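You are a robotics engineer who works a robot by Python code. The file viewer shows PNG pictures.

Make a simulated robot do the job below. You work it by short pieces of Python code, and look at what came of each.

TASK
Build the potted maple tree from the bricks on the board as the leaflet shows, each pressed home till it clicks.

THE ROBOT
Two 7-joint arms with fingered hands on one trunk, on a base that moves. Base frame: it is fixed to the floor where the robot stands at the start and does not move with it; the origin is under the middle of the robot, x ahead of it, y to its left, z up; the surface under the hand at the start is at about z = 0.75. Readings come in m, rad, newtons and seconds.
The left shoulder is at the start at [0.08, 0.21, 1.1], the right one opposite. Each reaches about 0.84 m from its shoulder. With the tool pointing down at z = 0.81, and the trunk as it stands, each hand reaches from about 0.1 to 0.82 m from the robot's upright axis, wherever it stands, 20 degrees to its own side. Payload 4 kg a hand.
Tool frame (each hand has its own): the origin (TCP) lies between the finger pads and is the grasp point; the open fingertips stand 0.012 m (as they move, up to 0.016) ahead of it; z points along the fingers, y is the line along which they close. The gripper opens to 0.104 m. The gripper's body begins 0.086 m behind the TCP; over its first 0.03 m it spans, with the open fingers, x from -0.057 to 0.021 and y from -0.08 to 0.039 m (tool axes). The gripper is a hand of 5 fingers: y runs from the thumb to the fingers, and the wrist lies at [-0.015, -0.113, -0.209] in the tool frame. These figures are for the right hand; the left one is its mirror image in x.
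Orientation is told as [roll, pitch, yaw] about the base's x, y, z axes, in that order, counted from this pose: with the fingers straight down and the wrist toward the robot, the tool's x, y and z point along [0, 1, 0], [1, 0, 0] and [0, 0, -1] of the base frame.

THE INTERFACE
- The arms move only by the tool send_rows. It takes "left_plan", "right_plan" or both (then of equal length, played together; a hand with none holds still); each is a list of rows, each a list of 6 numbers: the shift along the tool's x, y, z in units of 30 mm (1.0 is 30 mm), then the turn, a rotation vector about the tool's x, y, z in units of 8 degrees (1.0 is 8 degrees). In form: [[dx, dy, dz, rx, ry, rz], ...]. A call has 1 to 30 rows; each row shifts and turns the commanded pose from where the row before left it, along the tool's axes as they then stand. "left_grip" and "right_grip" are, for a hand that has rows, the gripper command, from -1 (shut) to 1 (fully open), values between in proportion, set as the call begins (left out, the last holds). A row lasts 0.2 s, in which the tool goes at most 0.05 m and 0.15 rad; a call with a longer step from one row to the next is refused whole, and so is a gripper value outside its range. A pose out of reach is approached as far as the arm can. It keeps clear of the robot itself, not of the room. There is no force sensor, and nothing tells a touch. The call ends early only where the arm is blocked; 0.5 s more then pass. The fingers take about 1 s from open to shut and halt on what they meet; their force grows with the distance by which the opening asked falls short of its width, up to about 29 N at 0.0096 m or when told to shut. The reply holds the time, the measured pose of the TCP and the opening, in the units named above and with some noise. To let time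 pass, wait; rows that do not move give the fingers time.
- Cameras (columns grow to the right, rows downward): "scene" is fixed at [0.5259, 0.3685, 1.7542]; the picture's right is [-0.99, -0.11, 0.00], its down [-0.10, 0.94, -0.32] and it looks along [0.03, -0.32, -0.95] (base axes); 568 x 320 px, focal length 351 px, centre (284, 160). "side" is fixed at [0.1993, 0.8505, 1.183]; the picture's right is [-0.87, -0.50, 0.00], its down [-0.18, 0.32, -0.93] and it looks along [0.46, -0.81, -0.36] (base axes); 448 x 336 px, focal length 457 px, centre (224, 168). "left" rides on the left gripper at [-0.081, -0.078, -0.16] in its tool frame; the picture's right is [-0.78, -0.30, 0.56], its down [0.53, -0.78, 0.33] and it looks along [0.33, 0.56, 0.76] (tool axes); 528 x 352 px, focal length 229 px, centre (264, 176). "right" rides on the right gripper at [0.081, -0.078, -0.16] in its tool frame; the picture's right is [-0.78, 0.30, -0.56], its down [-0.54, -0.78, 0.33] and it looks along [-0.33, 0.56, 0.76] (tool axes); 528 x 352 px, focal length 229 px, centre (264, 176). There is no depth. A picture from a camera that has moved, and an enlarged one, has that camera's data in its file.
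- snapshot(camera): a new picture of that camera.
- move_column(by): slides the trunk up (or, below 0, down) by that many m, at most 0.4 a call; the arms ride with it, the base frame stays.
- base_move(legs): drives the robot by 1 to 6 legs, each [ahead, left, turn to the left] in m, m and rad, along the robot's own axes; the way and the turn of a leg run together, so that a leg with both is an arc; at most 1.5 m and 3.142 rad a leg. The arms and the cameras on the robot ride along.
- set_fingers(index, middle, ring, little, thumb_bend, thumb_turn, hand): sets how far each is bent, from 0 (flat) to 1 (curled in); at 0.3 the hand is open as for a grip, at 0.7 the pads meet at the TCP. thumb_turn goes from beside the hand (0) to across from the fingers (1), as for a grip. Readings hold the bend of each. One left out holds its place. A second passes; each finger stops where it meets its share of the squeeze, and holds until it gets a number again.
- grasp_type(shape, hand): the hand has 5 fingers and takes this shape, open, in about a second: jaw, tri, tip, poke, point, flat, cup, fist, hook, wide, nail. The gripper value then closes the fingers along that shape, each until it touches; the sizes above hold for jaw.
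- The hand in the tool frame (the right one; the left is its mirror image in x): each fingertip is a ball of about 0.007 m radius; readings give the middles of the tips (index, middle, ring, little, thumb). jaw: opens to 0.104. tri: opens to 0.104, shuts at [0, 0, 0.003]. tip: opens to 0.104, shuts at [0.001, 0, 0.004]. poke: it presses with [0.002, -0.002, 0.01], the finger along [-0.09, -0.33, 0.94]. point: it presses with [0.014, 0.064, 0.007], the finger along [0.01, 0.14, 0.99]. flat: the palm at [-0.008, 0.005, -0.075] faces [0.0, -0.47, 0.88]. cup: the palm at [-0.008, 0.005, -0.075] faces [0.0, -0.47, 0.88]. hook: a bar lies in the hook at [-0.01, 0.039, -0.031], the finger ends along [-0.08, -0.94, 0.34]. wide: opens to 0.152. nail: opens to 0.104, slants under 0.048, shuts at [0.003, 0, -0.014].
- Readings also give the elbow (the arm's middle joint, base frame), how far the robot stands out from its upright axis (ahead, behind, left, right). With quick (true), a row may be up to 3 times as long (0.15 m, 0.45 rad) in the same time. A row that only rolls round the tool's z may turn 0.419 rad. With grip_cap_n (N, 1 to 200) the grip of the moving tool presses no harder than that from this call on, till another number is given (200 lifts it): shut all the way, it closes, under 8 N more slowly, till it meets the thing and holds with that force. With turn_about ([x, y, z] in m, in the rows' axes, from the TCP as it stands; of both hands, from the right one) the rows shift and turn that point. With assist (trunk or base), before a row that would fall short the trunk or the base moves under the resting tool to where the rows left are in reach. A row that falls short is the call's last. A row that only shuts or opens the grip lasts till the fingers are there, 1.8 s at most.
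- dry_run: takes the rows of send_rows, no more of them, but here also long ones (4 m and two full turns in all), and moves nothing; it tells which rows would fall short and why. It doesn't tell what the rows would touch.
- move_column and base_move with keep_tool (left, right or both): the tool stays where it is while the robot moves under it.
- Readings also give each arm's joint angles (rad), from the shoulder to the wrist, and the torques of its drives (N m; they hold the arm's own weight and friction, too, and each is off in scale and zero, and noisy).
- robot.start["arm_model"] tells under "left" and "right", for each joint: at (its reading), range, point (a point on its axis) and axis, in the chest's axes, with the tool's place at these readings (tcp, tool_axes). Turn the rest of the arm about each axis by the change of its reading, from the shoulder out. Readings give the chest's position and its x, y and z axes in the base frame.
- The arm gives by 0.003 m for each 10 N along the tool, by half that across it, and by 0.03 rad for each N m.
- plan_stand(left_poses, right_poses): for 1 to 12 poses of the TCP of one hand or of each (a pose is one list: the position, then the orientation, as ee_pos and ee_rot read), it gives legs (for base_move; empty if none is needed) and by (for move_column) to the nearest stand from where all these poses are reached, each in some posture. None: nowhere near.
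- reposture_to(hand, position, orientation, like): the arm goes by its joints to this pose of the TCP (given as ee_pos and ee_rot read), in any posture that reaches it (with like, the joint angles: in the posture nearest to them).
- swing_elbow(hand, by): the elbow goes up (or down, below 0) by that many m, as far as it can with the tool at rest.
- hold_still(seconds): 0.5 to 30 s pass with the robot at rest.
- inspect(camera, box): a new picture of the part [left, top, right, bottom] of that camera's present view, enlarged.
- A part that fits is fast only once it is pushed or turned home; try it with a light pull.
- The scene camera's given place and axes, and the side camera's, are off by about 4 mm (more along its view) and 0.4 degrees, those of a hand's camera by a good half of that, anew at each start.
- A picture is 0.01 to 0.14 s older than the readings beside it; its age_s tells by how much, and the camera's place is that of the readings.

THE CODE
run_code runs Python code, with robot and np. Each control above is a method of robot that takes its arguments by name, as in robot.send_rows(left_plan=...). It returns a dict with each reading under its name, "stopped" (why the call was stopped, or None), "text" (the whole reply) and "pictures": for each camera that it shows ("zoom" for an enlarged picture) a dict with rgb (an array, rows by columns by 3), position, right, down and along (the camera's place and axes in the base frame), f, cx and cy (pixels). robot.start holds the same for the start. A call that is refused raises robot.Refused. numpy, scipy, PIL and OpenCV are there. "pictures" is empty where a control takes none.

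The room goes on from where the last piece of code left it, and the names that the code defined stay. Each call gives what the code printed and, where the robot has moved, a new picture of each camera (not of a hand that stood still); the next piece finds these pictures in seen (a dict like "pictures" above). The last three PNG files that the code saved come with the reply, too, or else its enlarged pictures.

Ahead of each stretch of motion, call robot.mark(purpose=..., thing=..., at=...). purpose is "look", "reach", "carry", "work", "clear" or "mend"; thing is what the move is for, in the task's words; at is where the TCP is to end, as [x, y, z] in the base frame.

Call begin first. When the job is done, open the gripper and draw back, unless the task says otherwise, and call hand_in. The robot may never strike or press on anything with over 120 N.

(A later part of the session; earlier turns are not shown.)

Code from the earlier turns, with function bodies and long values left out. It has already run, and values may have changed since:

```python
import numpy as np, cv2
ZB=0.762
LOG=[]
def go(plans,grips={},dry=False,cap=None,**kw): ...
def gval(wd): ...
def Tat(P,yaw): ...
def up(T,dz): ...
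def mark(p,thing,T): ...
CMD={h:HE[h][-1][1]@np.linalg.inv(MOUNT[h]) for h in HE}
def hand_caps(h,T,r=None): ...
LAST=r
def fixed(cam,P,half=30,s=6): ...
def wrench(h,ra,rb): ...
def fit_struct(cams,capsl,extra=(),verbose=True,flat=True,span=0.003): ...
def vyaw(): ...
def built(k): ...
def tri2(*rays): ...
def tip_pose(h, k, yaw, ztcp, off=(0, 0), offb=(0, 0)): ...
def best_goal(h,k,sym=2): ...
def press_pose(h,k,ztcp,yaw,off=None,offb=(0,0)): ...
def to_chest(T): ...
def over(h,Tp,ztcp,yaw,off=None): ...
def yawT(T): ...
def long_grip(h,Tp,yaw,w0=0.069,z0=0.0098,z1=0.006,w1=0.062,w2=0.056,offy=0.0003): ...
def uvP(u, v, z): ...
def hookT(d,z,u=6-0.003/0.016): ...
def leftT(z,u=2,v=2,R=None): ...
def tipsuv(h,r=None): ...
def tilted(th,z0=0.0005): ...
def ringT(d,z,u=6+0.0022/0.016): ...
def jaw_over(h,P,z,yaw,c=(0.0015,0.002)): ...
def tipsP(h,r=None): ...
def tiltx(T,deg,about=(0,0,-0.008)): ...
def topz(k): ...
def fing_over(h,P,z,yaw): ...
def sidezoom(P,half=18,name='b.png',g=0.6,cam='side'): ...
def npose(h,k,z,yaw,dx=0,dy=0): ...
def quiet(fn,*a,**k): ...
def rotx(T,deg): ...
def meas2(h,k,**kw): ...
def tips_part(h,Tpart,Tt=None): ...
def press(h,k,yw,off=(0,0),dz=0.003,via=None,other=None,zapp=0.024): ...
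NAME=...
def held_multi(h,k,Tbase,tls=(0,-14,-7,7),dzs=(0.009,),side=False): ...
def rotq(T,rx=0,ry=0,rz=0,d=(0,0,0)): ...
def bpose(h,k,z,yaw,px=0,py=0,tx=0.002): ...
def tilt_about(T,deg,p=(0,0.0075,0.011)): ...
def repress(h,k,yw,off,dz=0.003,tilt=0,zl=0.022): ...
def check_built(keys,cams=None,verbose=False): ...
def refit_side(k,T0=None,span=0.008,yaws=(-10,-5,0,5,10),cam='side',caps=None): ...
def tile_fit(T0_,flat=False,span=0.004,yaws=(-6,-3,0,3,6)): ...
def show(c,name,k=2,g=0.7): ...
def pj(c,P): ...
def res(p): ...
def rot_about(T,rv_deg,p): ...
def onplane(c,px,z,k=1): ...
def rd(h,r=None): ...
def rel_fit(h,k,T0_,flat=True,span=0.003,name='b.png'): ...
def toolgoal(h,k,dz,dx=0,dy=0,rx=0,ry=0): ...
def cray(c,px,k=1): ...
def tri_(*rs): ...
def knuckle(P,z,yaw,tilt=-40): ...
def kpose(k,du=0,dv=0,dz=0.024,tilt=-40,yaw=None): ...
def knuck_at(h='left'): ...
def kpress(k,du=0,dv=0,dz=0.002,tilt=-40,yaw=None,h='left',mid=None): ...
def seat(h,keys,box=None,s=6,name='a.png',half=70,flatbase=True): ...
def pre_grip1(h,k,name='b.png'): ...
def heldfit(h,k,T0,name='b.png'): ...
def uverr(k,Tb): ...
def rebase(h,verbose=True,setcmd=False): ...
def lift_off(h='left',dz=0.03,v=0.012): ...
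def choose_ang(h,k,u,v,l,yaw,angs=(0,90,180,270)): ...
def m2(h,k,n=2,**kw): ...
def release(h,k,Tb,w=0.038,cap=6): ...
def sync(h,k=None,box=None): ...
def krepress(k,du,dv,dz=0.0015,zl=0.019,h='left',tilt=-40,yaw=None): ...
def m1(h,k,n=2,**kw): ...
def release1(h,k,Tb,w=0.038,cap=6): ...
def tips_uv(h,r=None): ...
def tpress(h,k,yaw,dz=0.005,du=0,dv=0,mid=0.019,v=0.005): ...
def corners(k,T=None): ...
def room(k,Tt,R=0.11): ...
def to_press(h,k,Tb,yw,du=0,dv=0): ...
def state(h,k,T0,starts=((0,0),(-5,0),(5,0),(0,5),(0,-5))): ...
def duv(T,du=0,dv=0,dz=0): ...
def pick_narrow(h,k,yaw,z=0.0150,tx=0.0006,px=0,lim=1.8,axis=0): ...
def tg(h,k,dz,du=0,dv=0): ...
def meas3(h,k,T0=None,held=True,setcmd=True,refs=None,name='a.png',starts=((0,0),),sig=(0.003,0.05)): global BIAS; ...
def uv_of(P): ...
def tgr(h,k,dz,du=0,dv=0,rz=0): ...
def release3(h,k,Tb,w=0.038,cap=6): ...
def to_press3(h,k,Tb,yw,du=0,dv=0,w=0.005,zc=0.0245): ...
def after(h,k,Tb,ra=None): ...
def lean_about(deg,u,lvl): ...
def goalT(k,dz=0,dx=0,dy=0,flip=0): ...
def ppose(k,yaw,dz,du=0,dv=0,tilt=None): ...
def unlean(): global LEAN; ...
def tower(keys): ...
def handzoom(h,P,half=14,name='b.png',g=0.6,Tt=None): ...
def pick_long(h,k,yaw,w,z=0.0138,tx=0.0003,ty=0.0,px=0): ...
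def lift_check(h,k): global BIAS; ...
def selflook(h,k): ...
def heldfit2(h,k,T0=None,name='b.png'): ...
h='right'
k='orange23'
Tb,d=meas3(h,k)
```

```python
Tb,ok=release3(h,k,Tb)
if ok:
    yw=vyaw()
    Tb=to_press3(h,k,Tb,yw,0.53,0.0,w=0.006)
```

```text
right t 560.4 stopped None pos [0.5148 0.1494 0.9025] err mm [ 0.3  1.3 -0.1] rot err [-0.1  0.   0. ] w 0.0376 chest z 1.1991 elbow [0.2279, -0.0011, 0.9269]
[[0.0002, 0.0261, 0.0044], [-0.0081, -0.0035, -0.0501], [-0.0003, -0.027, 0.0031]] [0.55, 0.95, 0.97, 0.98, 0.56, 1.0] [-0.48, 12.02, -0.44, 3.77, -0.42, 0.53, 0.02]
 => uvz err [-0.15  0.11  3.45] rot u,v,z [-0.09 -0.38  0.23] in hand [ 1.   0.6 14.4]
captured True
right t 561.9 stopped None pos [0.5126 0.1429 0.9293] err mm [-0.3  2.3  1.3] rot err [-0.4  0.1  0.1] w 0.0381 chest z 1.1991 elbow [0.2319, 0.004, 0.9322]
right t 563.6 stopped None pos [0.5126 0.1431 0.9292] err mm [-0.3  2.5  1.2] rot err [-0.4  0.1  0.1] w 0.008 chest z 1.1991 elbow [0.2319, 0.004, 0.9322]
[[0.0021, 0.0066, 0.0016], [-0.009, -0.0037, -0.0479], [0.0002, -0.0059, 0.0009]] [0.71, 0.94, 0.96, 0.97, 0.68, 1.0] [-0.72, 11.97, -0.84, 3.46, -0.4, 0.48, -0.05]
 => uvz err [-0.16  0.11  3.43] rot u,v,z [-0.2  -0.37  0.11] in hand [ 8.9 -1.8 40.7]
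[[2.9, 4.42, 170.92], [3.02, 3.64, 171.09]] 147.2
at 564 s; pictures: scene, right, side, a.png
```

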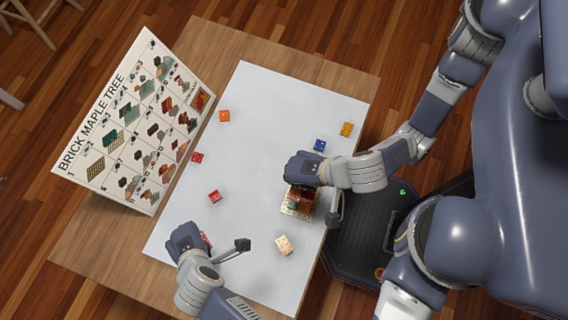

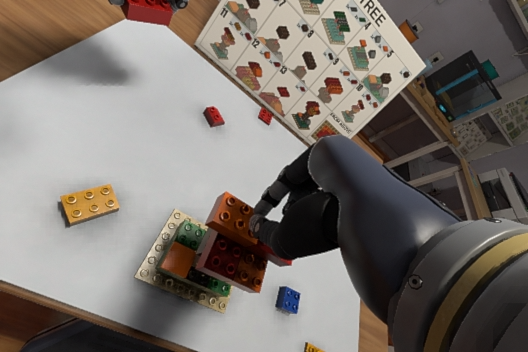

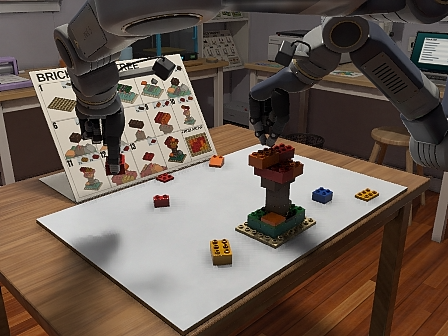

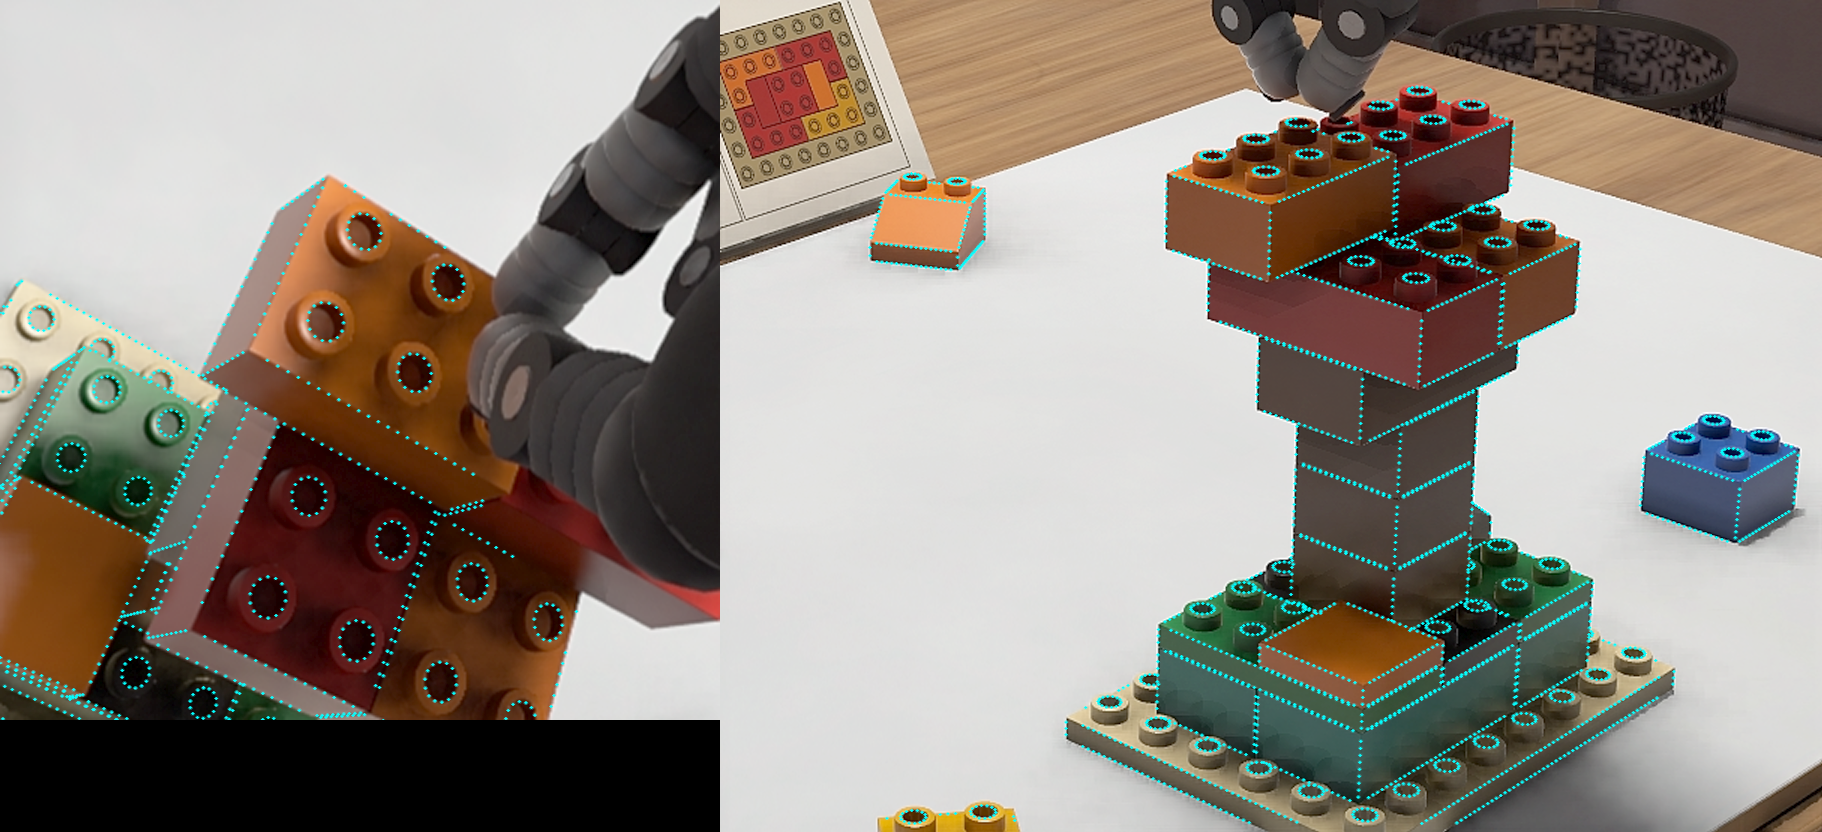

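```python
ra=LAST
wp=[ppose(k,yw,0.020,0.54,0.0),ppose(k,yw,0.0058,0.55,-0.04)]
mark('work',NAME[k],wp[-1])
rb=go({h:wp},v=0.003,blend=0.002)
print('force',wrench(h,ra,rb)[0].round(1),rb[h+'_fingertips'][0],rb[h+'_fingertips'][4])
Tb,d=after(h,k,Tb)
tower(['brown24','red24','orange24'])
```

```text
right t 565.7 stopped None pos [0.5135 0.141  0.9178] err mm [1.3 0.5 8.5] rot err [ 0.2 -0.7 -0.1] w 0.0091 chest z 1.1989 elbow [0.2284, -0.0043, 0.9269]
force [  0.1   2.5 -17.8] [0.0013, 0.0102, 0.0042] [0.0001, -0.0121, 0.003]
base n 1773 med 0.39 score 16.9 moved mm [0.   0.09 0.  ] deg [-0.    0.   -0.03]
locate n 2069 med 0.43 score 20.0 shift mm [1.4 0.3 0.6] poor {'teal2': 0.86, 'teal1': 1.44}
part orange23 n 266 med 0.14 score 23.1 vs gu
   ref red24 [-0.02 -0.09 -0.33] part red24 n 320 med 0.23 score 19.9 vs 
   ref orange24 [-0.13  0.14  0.03] part orange24 n 228 med 0.17 score 21.9 
   ref red23a [-0.44  0.33  0.09] part red23a n 109 med 0.16 score 20.2 vs
 => uvz err [-0.18 -0.12  0.73] rot u,v,z [-4.85 -0.16  0.25] in hand [ 8.5 -2.1 32.4]
corners [([0.98, 3.0], 2.0), ([0.98, 4.99], -0.7), ([3.98, 5.0], -0.6), ([3.98, 3.01], 2.1)]
tips [[2.95, 4.67, 157.48], [3.02, 3.28, 157.44]] top 147.2
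brown24 [-0.22  0.01 -0.01] [ 0.46 -0.56  0.26] part brown24 n 86 med 0.12 score 16.5 vs gue
red24 [-0.76 -0.52  0.01] [-0.57 -0.02  0.2 ] part red24 n 168 med 0.27 score 20.3 vs gues
orange24 [-0.07  0.21 -0.03] [-0.22 -0.31  0.46] part orange24 n 125 med 0.19 score 21.1 vs g
at 566 s; pictures: scene, right, side, a.png, c.png
```

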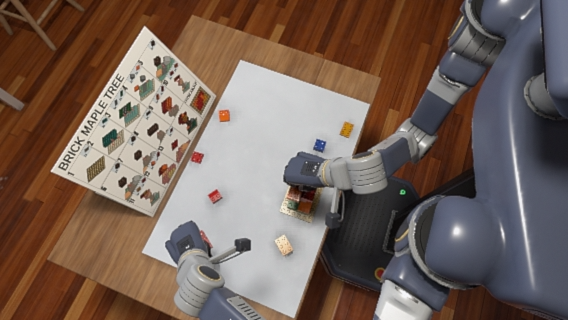

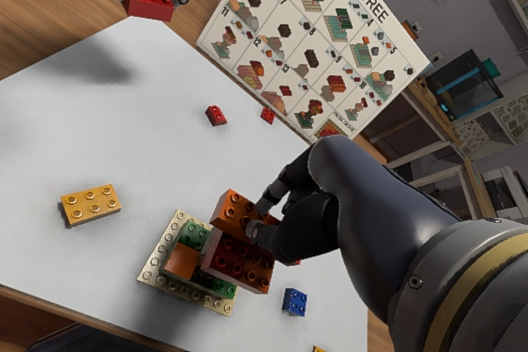

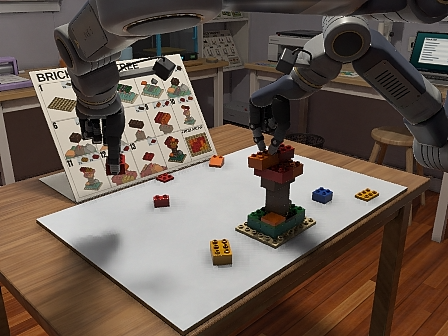

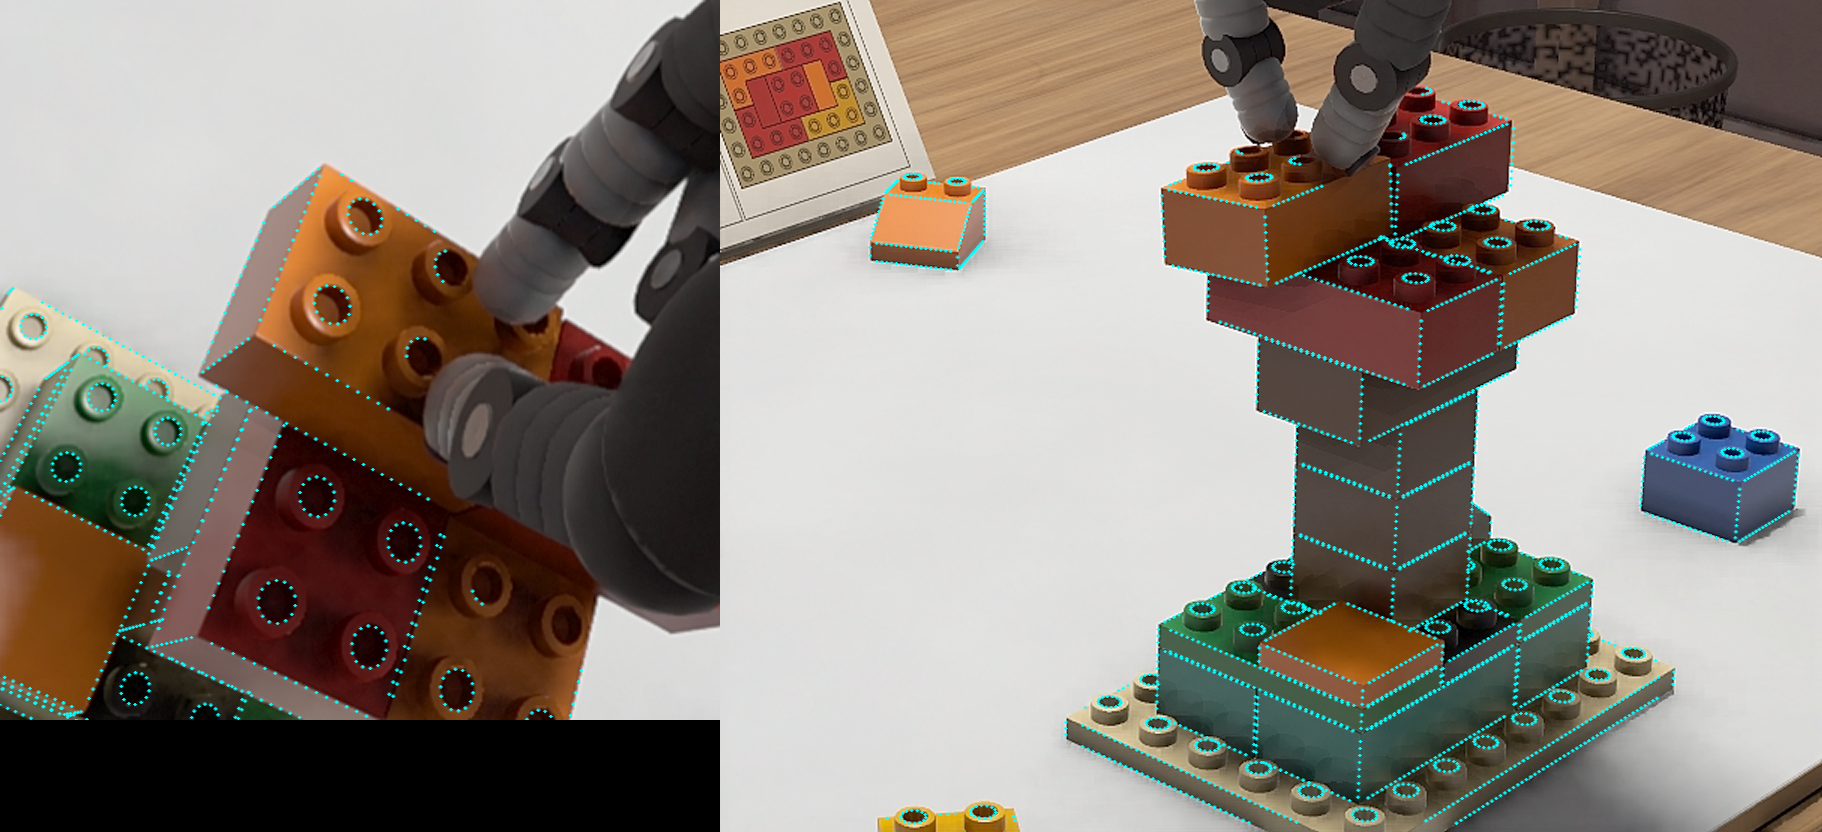

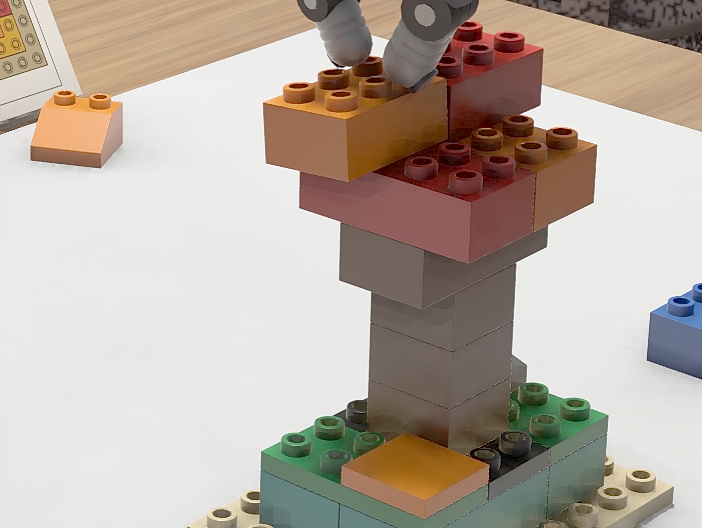

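```python
ra=LOG[-2]
rb=go({h:[duv(CMD[h],0,-0.0020,0.0)]},v=0.001)
print('force',wrench(h,ra,rb)[0].round(1),rb[h+'_fingertips'][0],rb[h+'_fingertips'][4])
Tb,d=after(h,k,Tb)
tower(['brown24','red24','orange24'])
```

```text
right t 567.0 stopped None pos [0.5124 0.1421 0.9164] err mm [2.1 1.2 7.1] rot err [ 0.2 -0.6 -0.1] w 0.0075 chest z 1.1988 elbow [0.2284, -0.0043, 0.9269]
force [  0.2   2.8 -16. ] [0.0005, 0.0097, 0.0038] [0.0025, -0.0077, 0.0017]
base n 1776 med 0.38 score 16.9 moved mm [-0.06  0.06  0.  ] deg [-0.    0.    0.03]
locate n 2062 med 0.39 score 20.0 shift mm [0.5 0.9 0.3] poor {'teal2': 0.73, 'teal1': 0.82}
part orange23 n 274 med 0.15 score 21.1 vs gu
   ref red24 [ 0.   -0.1  -0.48] part red24 n 319 med 0.21 score 20.1 vs 
   ref orange24 [-0.02  0.12 -0.08] part orange24 n 231 med 0.18 score 22.1 
   ref red23a [-0.61  0.24  0.13] part red23a n 123 med 0.19 score 21.2 vs
 => uvz err [-0.26  0.04 -0.42] rot u,v,z [-0.39 -0.38  0.51] in hand [ 8.2 -0.4 33.2]
corners [([0.99, 3.0], -0.5), ([0.97, 5.0], -0.7), ([3.97, 5.02], -0.4), ([3.99, 3.02], -0.2)]
tips [[2.98, 4.55, 157.27], [2.86, 3.45, 158.48]] top 147.2
brown24 [-0.26 -0.04 -0.09] [ 0.57 -0.57  0.26] part brown24 n 86 med 0.16 score 16.9 vs gue
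red24 [-0.64 -0.7  -0.1 ] [-0.63 -0.36 -0.08] part red24 n 165 med 0.24 score 20.6 vs gues
orange24 [-0.02  0.22 -0.05] [-0.04 -0.52  0.52] part orange24 n 124 med 0.2 score 21.1 vs gu
at 567 s; pictures: scene, side, a.png, c.png
```

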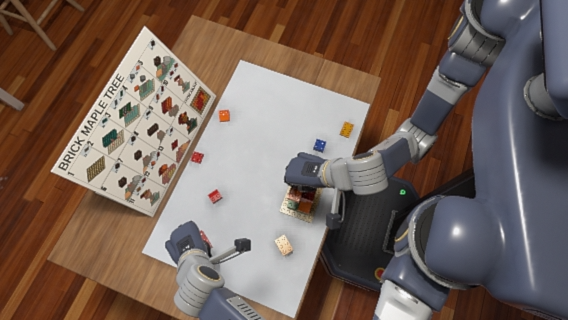

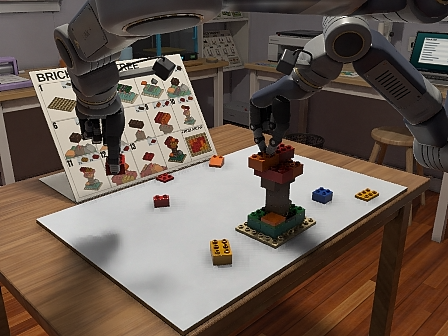

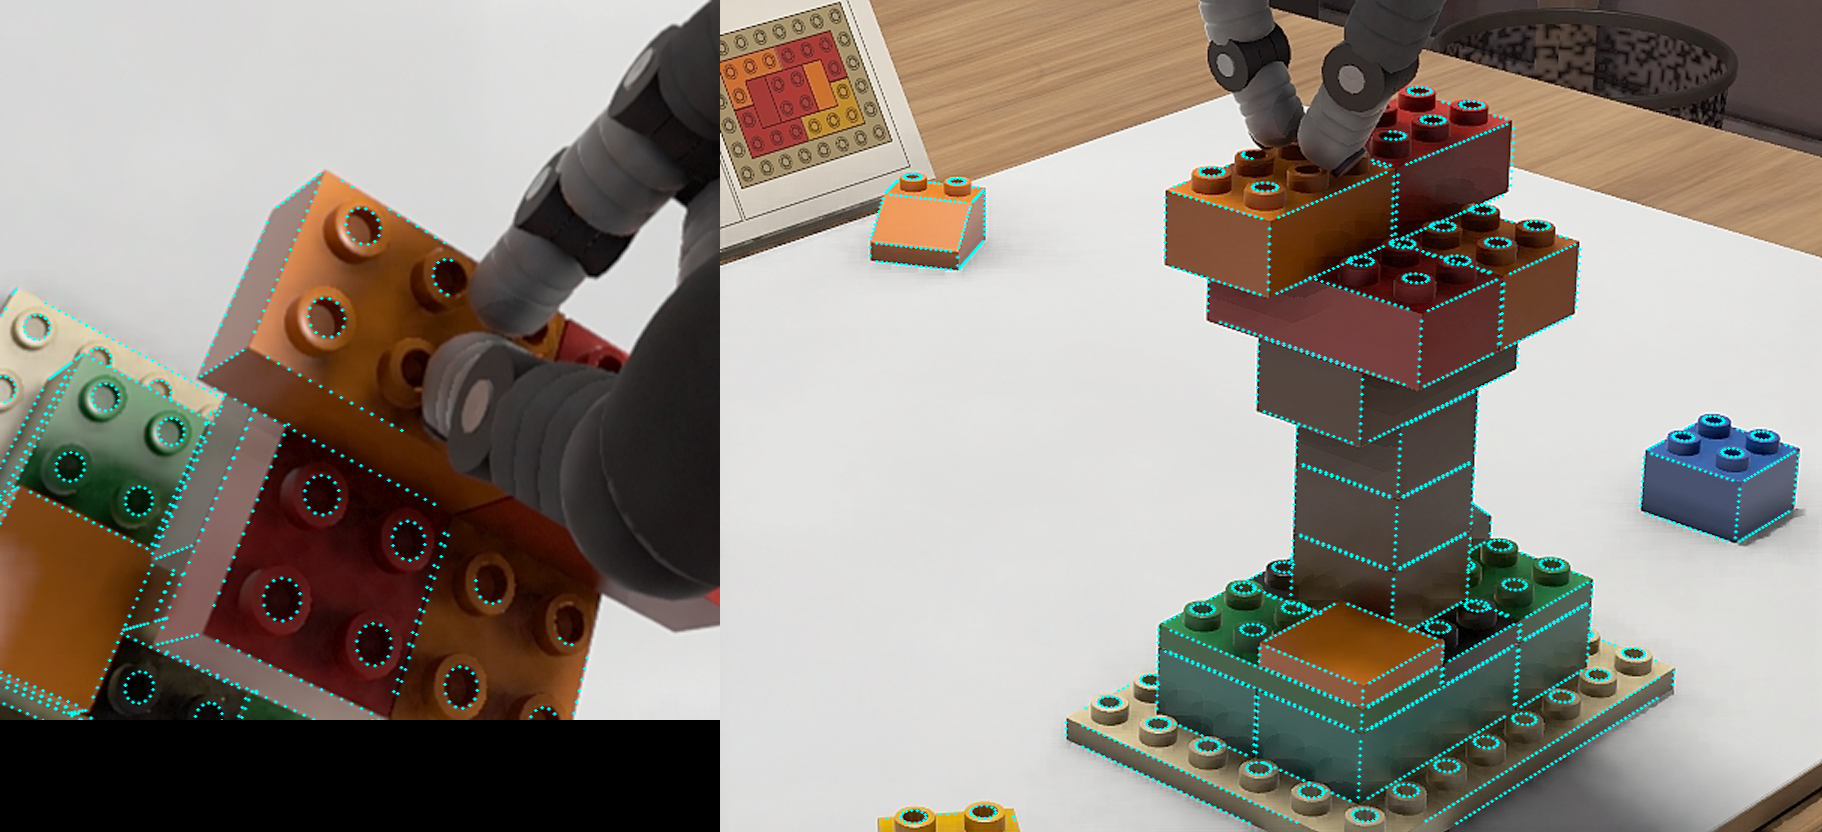

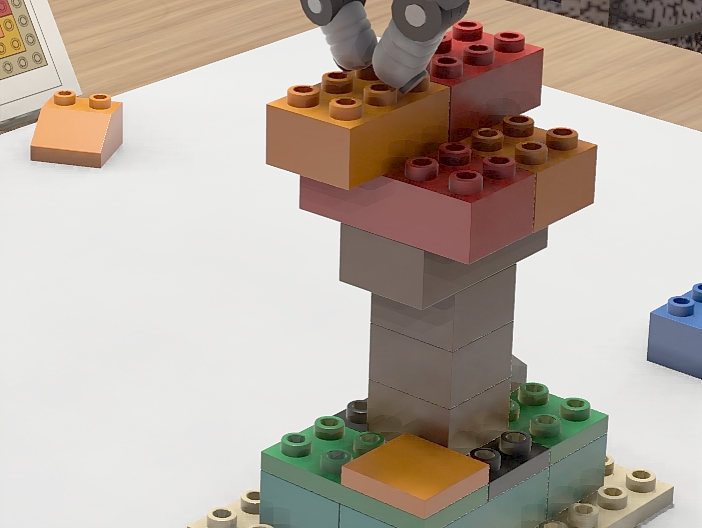

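```python
built(k)
mark('clear',NAME[k],up(CMD[h],0.03))
r=go({h:[duv(CMD[h],0,0.001,0.007),duv(CMD[h],0,0.001,0.028)]},v=0.009,blend=0.002)
tower(['brown24','red24','orange24','orange23','red23a'])
sidezoom(uvP(4,3,0.09),half=52,name='c.png',g=0.5)
Ty=bpose('left','yellow23',ZB+0.018,-142.5,tx=0)
P=uvP(5.5,2,0.128+0.025)
for yw_,tl in((-194,18),(-194,0),(-14,-18),(-14,0)):
    Tg_=rot_about(Tat(P,yw_),[tl,0,0],[0,0,0])
    mid=Tat([0.53,0.22,0.95],(-142.5+yw_)/2)
    s=quiet(go,{'left':[up(Ty,0.12),Ty,up(Ty,0.17),mid,up(Tg_,0.03),Tg_]},dry=True,v=0.048,w=0.145)
    print(yw_,tl,s[0].split('\n')[0][:330] if s[0] else s[1][:300])
```

```text
right t 568.7 stopped None pos [0.5115 0.1409 0.9367] err mm [ 0.3  0.2 -0.6] rot err [0.  0.3 0. ] w 0.005 chest z 1.199 elbow [0.2375, 0.0051, 0.9273]
brown24 [-1.02  0.5   0.16] [-0.71  0.25 -0.35] part brown24 n 86 med 0.31 score 15.5 vs gue
red24 [-1.32  0.36  0.18] [-0.54 -0.02 -0.51] part red24 n 165 med 0.24 score 21.0 vs gues
orange24 [-0.5   0.82  0.02] [-0.24 -0.36 -0.13] part orange24 n 113 med 0.22 score 21.2 vs g
orange23 [-1.13  0.74  0.06] [-0.36 -0.36 -0.2 ] part orange23 n 194 med 0.19 score 21.8 vs g
red23a [-0.64  0.82  0.12] [-0.16 -0.36 -0.52] part red23a n 165 med 0.17 score 22.2 vs gue
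-194 18 every row is in reach
-194 0 every row is in reach
Traceback (most recent call last):
  File "code299", line 11, in <module>
    s=quiet(go,{'left':[up(Ty,0.12),Ty,up(Ty,0.17),mid,up(Tg_,0.03),Tg_]},dry=True,v=0.048,w=0.145)
  File "code143", line 6, in quiet
    with contextlib.redirect_stdout(s): out=fn(*a,**k)
                                            ~~^^^^^^^^
Refused: the rows must be a list of 1 to 30 entries
at 569 s; pictures: scene, right, side, c.png
```

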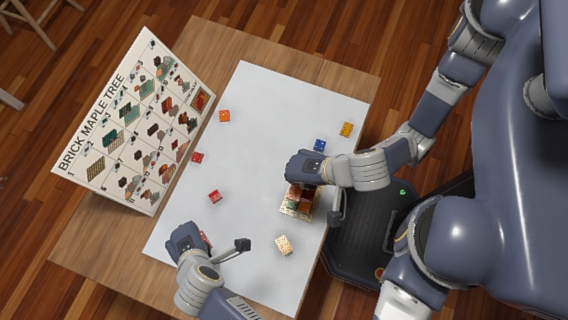

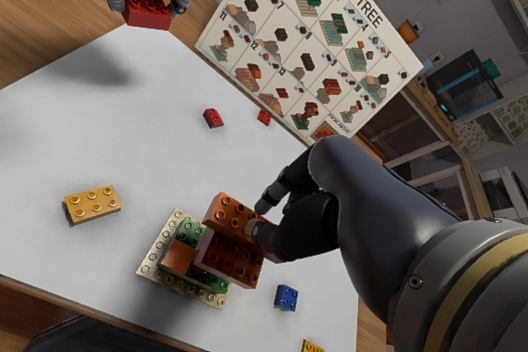

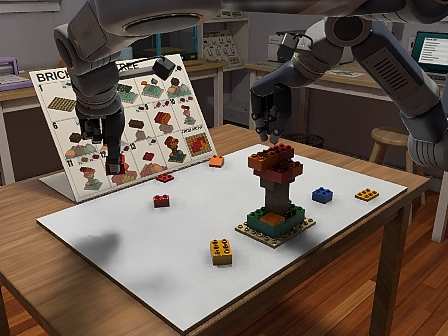

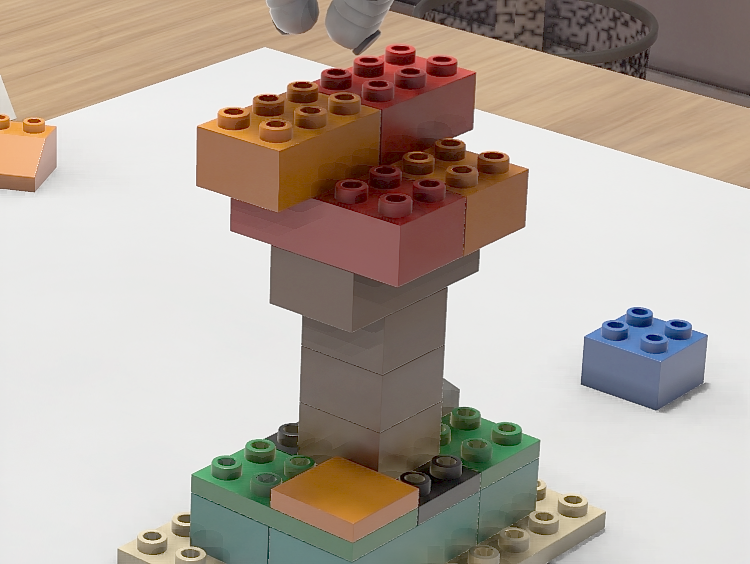

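```python
cs=fixed('side',uvP(4,3,0.08),60,5); fit_struct([cs],[hand_caps('right',CMD['right'])])
h='left';k='red23b'; BIAS=np.zeros(3)
def slope_pose(h,k,yaw,z=0.0140,px=-0.002,tx=0.0005): return bpose(h,k,ZB+z,yaw,px=px,tx=tx)
TqR=slope_pose('right','oslope',12.5); room('oslope',TqR)
Tg=tg(h,k,0.017,0,-0.005)
zc=Tg[2,3]+0.028
pl={'left':[Tat([0.62,0.27,zc],-78),up(tg(h,k,0.017,0,-0.006),0.026),Tg],'right':[Tat([0.58,0.04,0.945],-5),up(TqR,0.08),up(TqR,0.032)]}
s=quiet(go,pl,dry=True)[0]; print(s.split('\n')[0])
if s.startswith('every'):
    mark('carry',NAME[k],tg(h,k,0.003))
    r=go(pl,grips={'right':gval(0.038)},cap=6,v=0.028,blend=0.015)
    Tb,d=meas3(h,k)
```

```text
base n 2031 med 0.42 score 17.5 moved mm [0.97 0.25 0.  ] deg [-0.    0.   -0.61]
every row is in reach
left t 572.5 stopped None pos [0.479  0.1557 0.9128] err mm [-1.5 -1.2 -2.3] rot err [ 0.2 -0.   0.2] w 0.0436 chest z 1.1943 elbow [0.4382, 0.5459, 1.1955]
right t 572.5 stopped None pos [ 0.7597 -0.0989  0.8026] err mm [-0.1  1.6  0.3] rot err [0.1 0.1 0.1] w 0.0378 chest z 1.1943 elbow [0.3627, -0.0621, 0.9586]
base n 1783 med 0.38 score 16.7 moved mm [-0.07  0.01  0.  ] deg [-0.   0.  -0.1]
locate n 1628 med 0.4 score 17.2 shift mm [ 0.2 -1.6  1.3] poor {'yellow23': 0.85, 'teal2': 1.74, 'orange24': 
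part red23b n 251 med 0.21 score 21.1 vs gues
   ref red24 [-0.31 -0.16 -0.06] part red24 n 158 med 0.2 score 16.2 vs g
   ref orange24 [-0.06  0.31  0.04] part orange24 n 125 med 0.23 score 20.6 
   ref red23a [-0.04  0.49  0.12] part red23a n 50 med 0.42 score 13.9 vs 
   ref orange23 [-0.64 -0.25 -0.14] part orange23 n 113 med 0.19 score 23.4 
 => uvz err [ 4.26 -7.56 14.24] rot u,v,z [-0.32 -0.02  0.44] in hand [-0.5 -0.9 14.3]
at 572 s; pictures: scene, right, left, side, a.png
```

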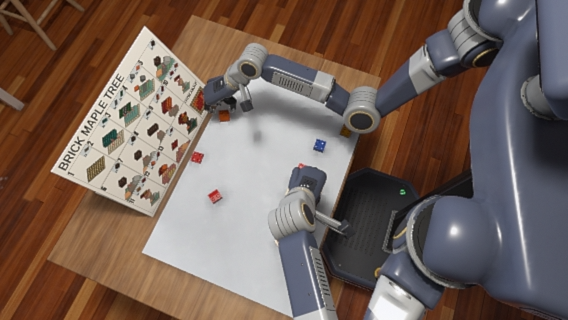

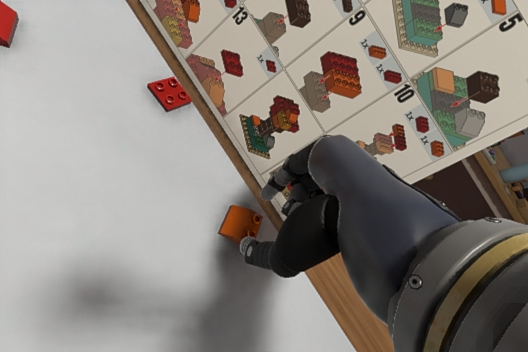

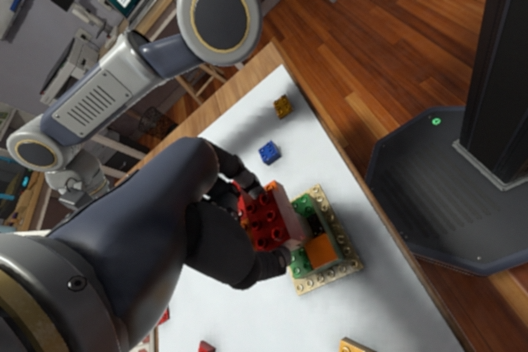

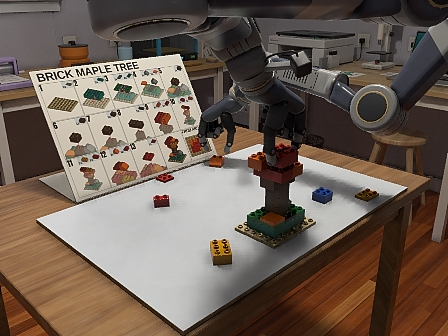

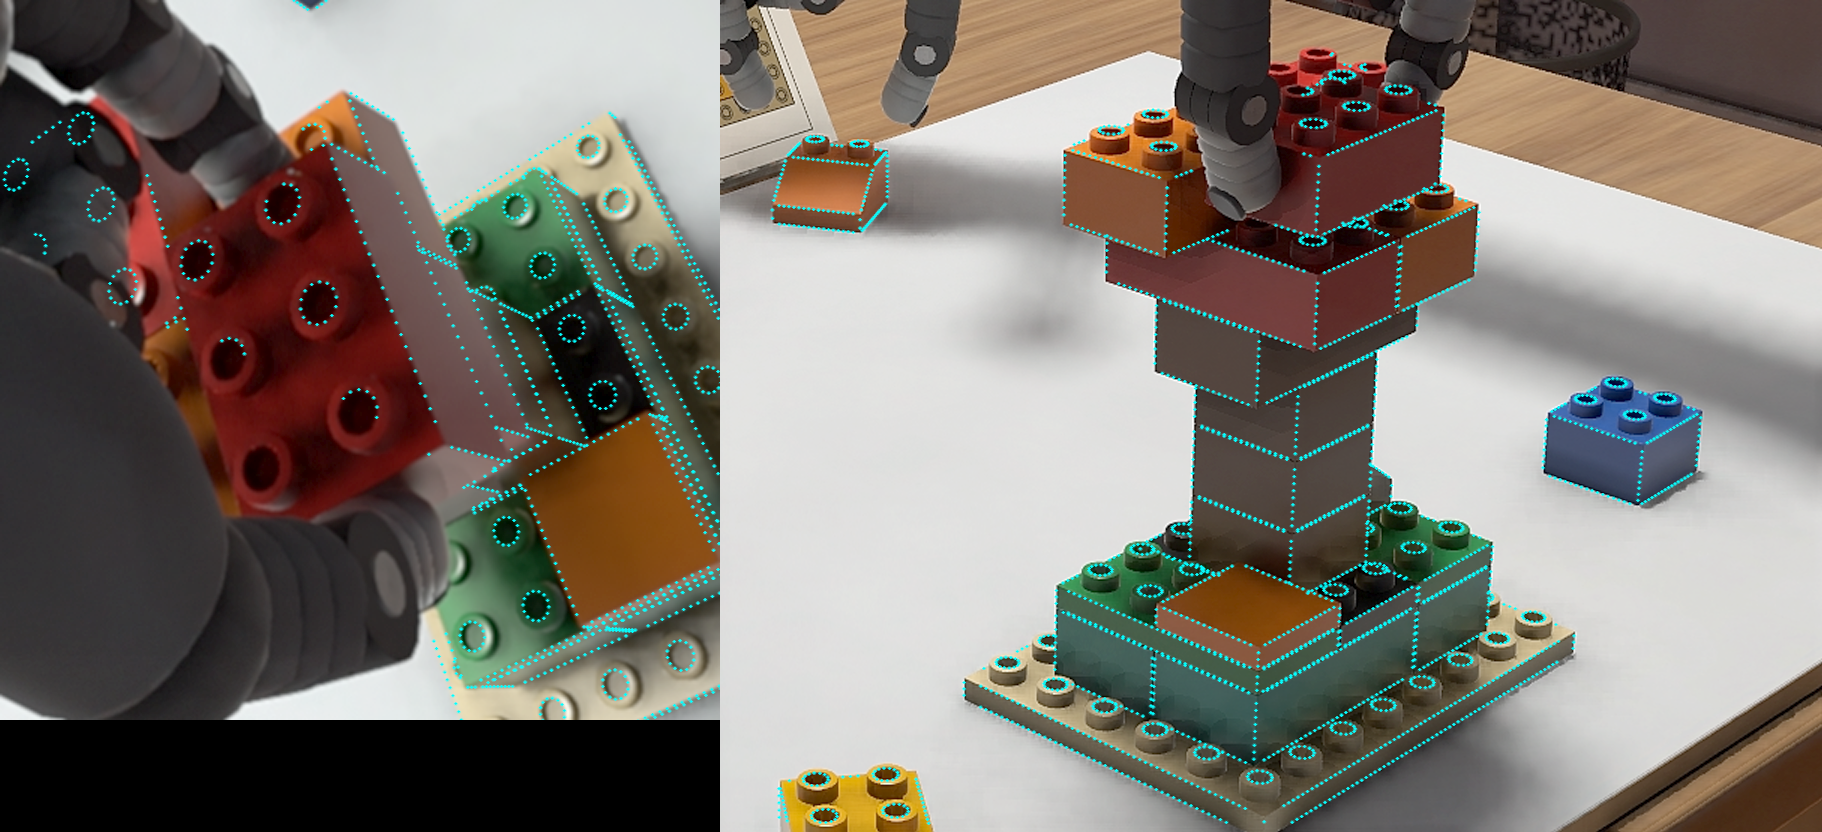

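```python
r=go({h:[tg(h,k,0.0075,0.0003,-0.0020)]},v=0.004)
Tb,d=meas3(h,k,refs=['red24','orange23','orange24'])
```

```text
left t 573.6 stopped None pos [0.485  0.1596 0.9086] err mm [1.6 3.2 2.6] rot err [-0.2 -0.2 -0.1] w 0.0436 chest z 1.1944 elbow [0.4383, 0.5435, 1.1896]
base n 1708 med 0.38 score 16.6 moved mm [ 0.   -0.03  0.  ] deg [-0.    0.   -0.01]
locate n 1706 med 0.44 score 17.2 shift mm [ 0.3 -0.1 -1. ] poor {'yellow23': 0.91, 'teal2': 1.44, 'brownA': 0
part red23b n 263 med 0.31 score 23.0 vs gues
   ref red24 [-0.22 -0.15 -0.15] part red24 n 165 med 0.25 score 18.0 vs 
   ref orange23 [ 0.22  0.51 -0.61] part orange23 n 79 med 0.22 score 20.4 v
   ref orange24 [-0.24  0.11  0.19] part orange24 n 147 med 0.16 score 22.0 
 => uvz err [ 0.02 -1.68  9.09] rot u,v,z [-0.58  0.15 -0.43] in hand [-0.8 -1.1 14.2]
at 574 s; pictures: scene, left, side, a.png
```

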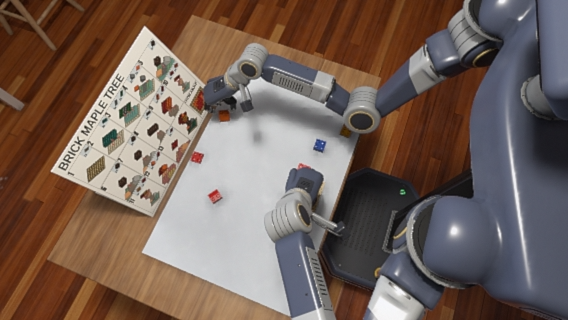

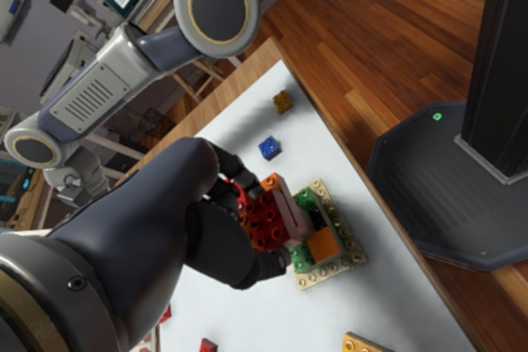

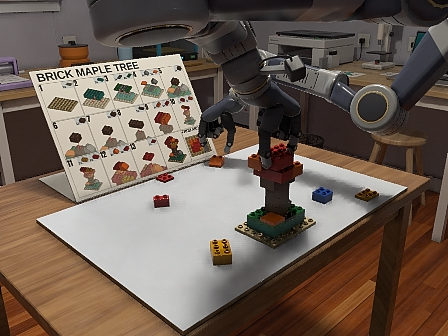

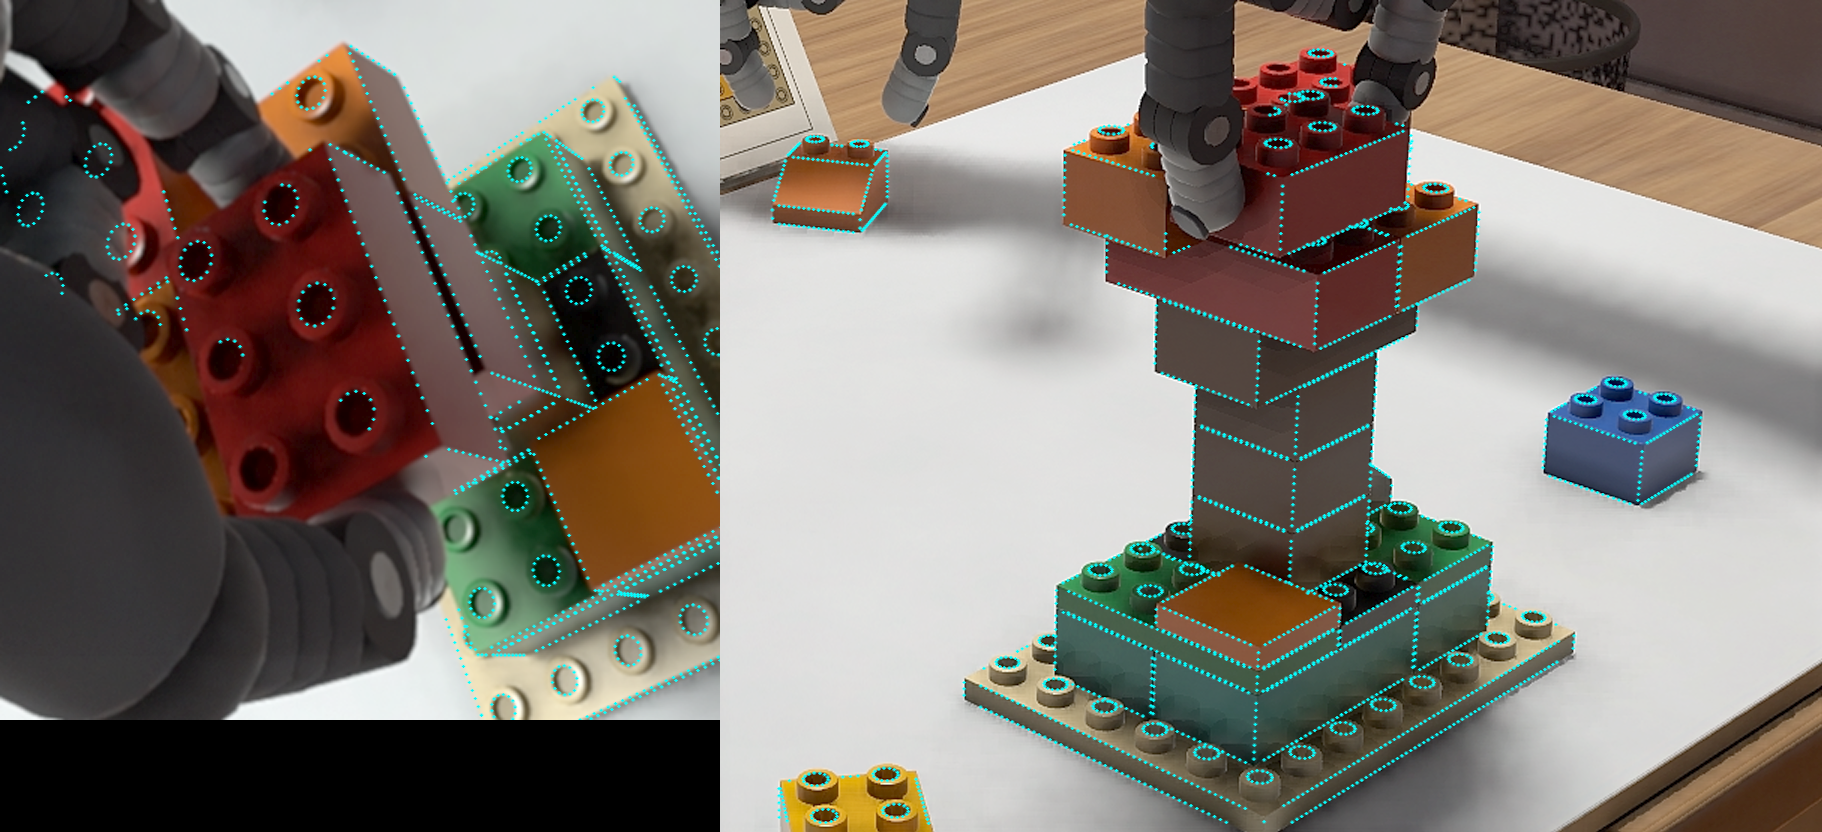

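```python
h='left';k='red23b'
mark('carry',NAME[k],tg(h,k,0.0027))
r=go({h:[tg(h,k,0.006,0,0.0002),tg(h,k,0.0027,0,0.0002)]},v=0.002,blend=0.001)
Tb,d=meas3(h,k,refs=['red24','orange23','orange24'])
```

```text
left t 574.7 stopped None pos [0.4869 0.1586 0.904 ] err mm [1.2 2.6 3. ] rot err [-0.3  0.2  0.1] w 0.0437 chest z 1.1944 elbow [0.4354, 0.5495, 1.1855]
base n 1694 med 0.4 score 16.5 moved mm [ 0.01 -0.01  0.  ] deg [-0.  0.  0.]
locate n 1673 med 0.42 score 17.2 shift mm [ 0.4 -1.3 -0.2] poor {'yellow23': 1.02, 'teal2': 1.65, 'orange24':
part red23b n 267 med 0.3 score 22.5 vs guess
   ref red24 [-0.17 -0.11 -0.17] part red24 n 145 med 0.31 score 17.6 vs 
   ref orange23 [ 0.43  0.72 -0.73] part orange23 n 69 med 0.2 score 18.9 vs
   ref orange24 [-0.28  0.12  0.19] part orange24 n 149 med 0.2 score 22.4 v
 => uvz err [-0.49  0.01  4.17] rot u,v,z [-1.24 -0.64  0.19] in hand [-1.2 -1.2 13.7]
at 575 s; pictures: scene, left, side, a.png
```

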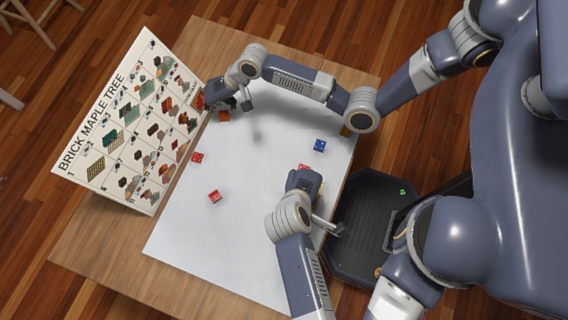

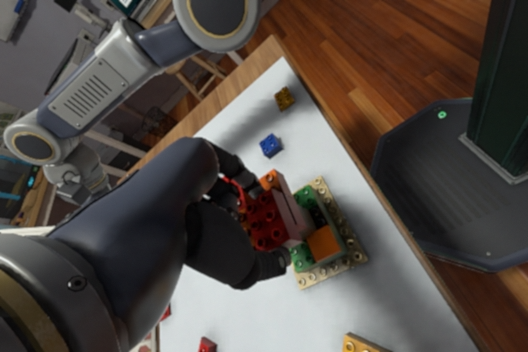

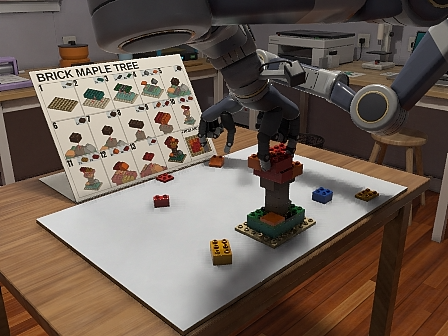

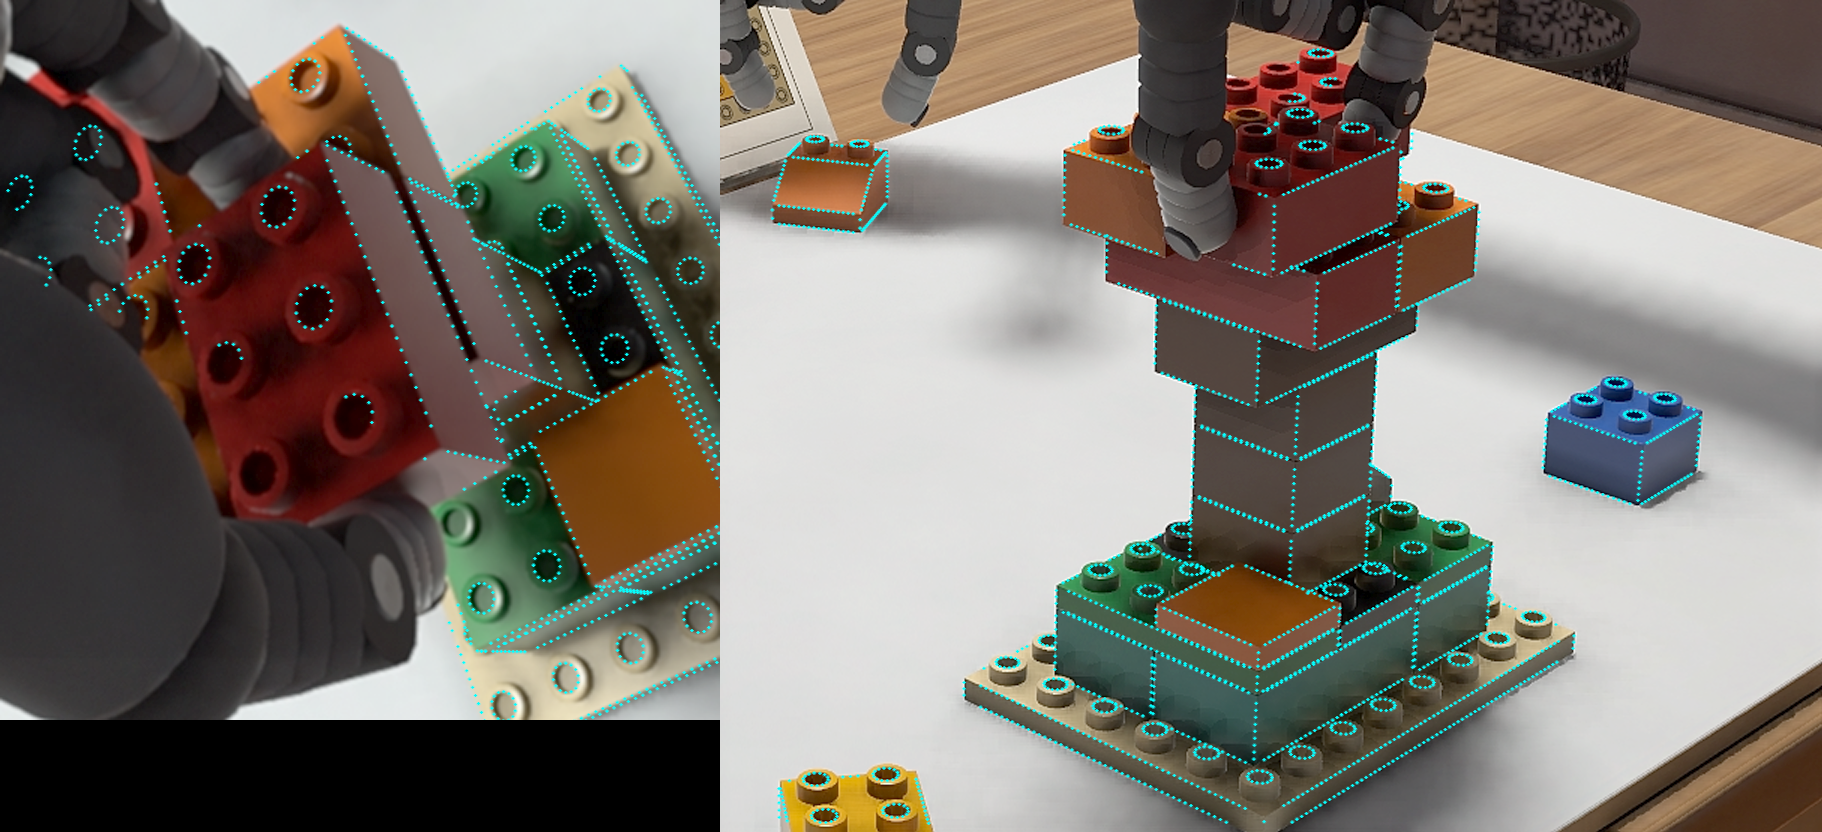

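```python
r=go({h:[tg(h,k,0.0040,0.0001,0),tg(h,k,0.0028,0.0001,0)]},v=0.001,blend=0.0004)
Tb,d=meas3(h,k,refs=['red24','orange23','orange24'])
```

```text
left t 575.5 stopped None pos [0.4882 0.1567 0.9016] err mm [2.6 1.1 1. ] rot err [-0.3  0.  -0.1] w 0.0436 chest z 1.1944 elbow [0.4369, 0.5455, 1.1846]
base n 1686 med 0.41 score 16.5 moved mm [-0.08  0.17  0.  ] deg [-0.    0.   -0.13]
locate n 1716 med 0.43 score 17.3 shift mm [ 0.6 -1.6  0.1] poor {'yellow23': 0.9, 'teal2': 1.46, 'brownA': 0.
part red23b n 253 med 0.28 score 22.9 vs gues
   ref red24 [-0.21 -0.01 -0.24] part red24 n 143 med 0.31 score 18.4 vs 
   ref orange23 [ 0.45  0.98 -0.89] part orange23 n 71 med 0.16 score 19.4 v
   ref orange24 [-0.19  0.27  0.09] part orange24 n 146 med 0.18 score 22.0 
 => uvz err [ 0.37 -0.27  3.27] rot u,v,z [-1.81 -0.59 -0.02] in hand [-1.6 -1.3 13.6]
at 576 s; pictures: scene, side, a.png
```

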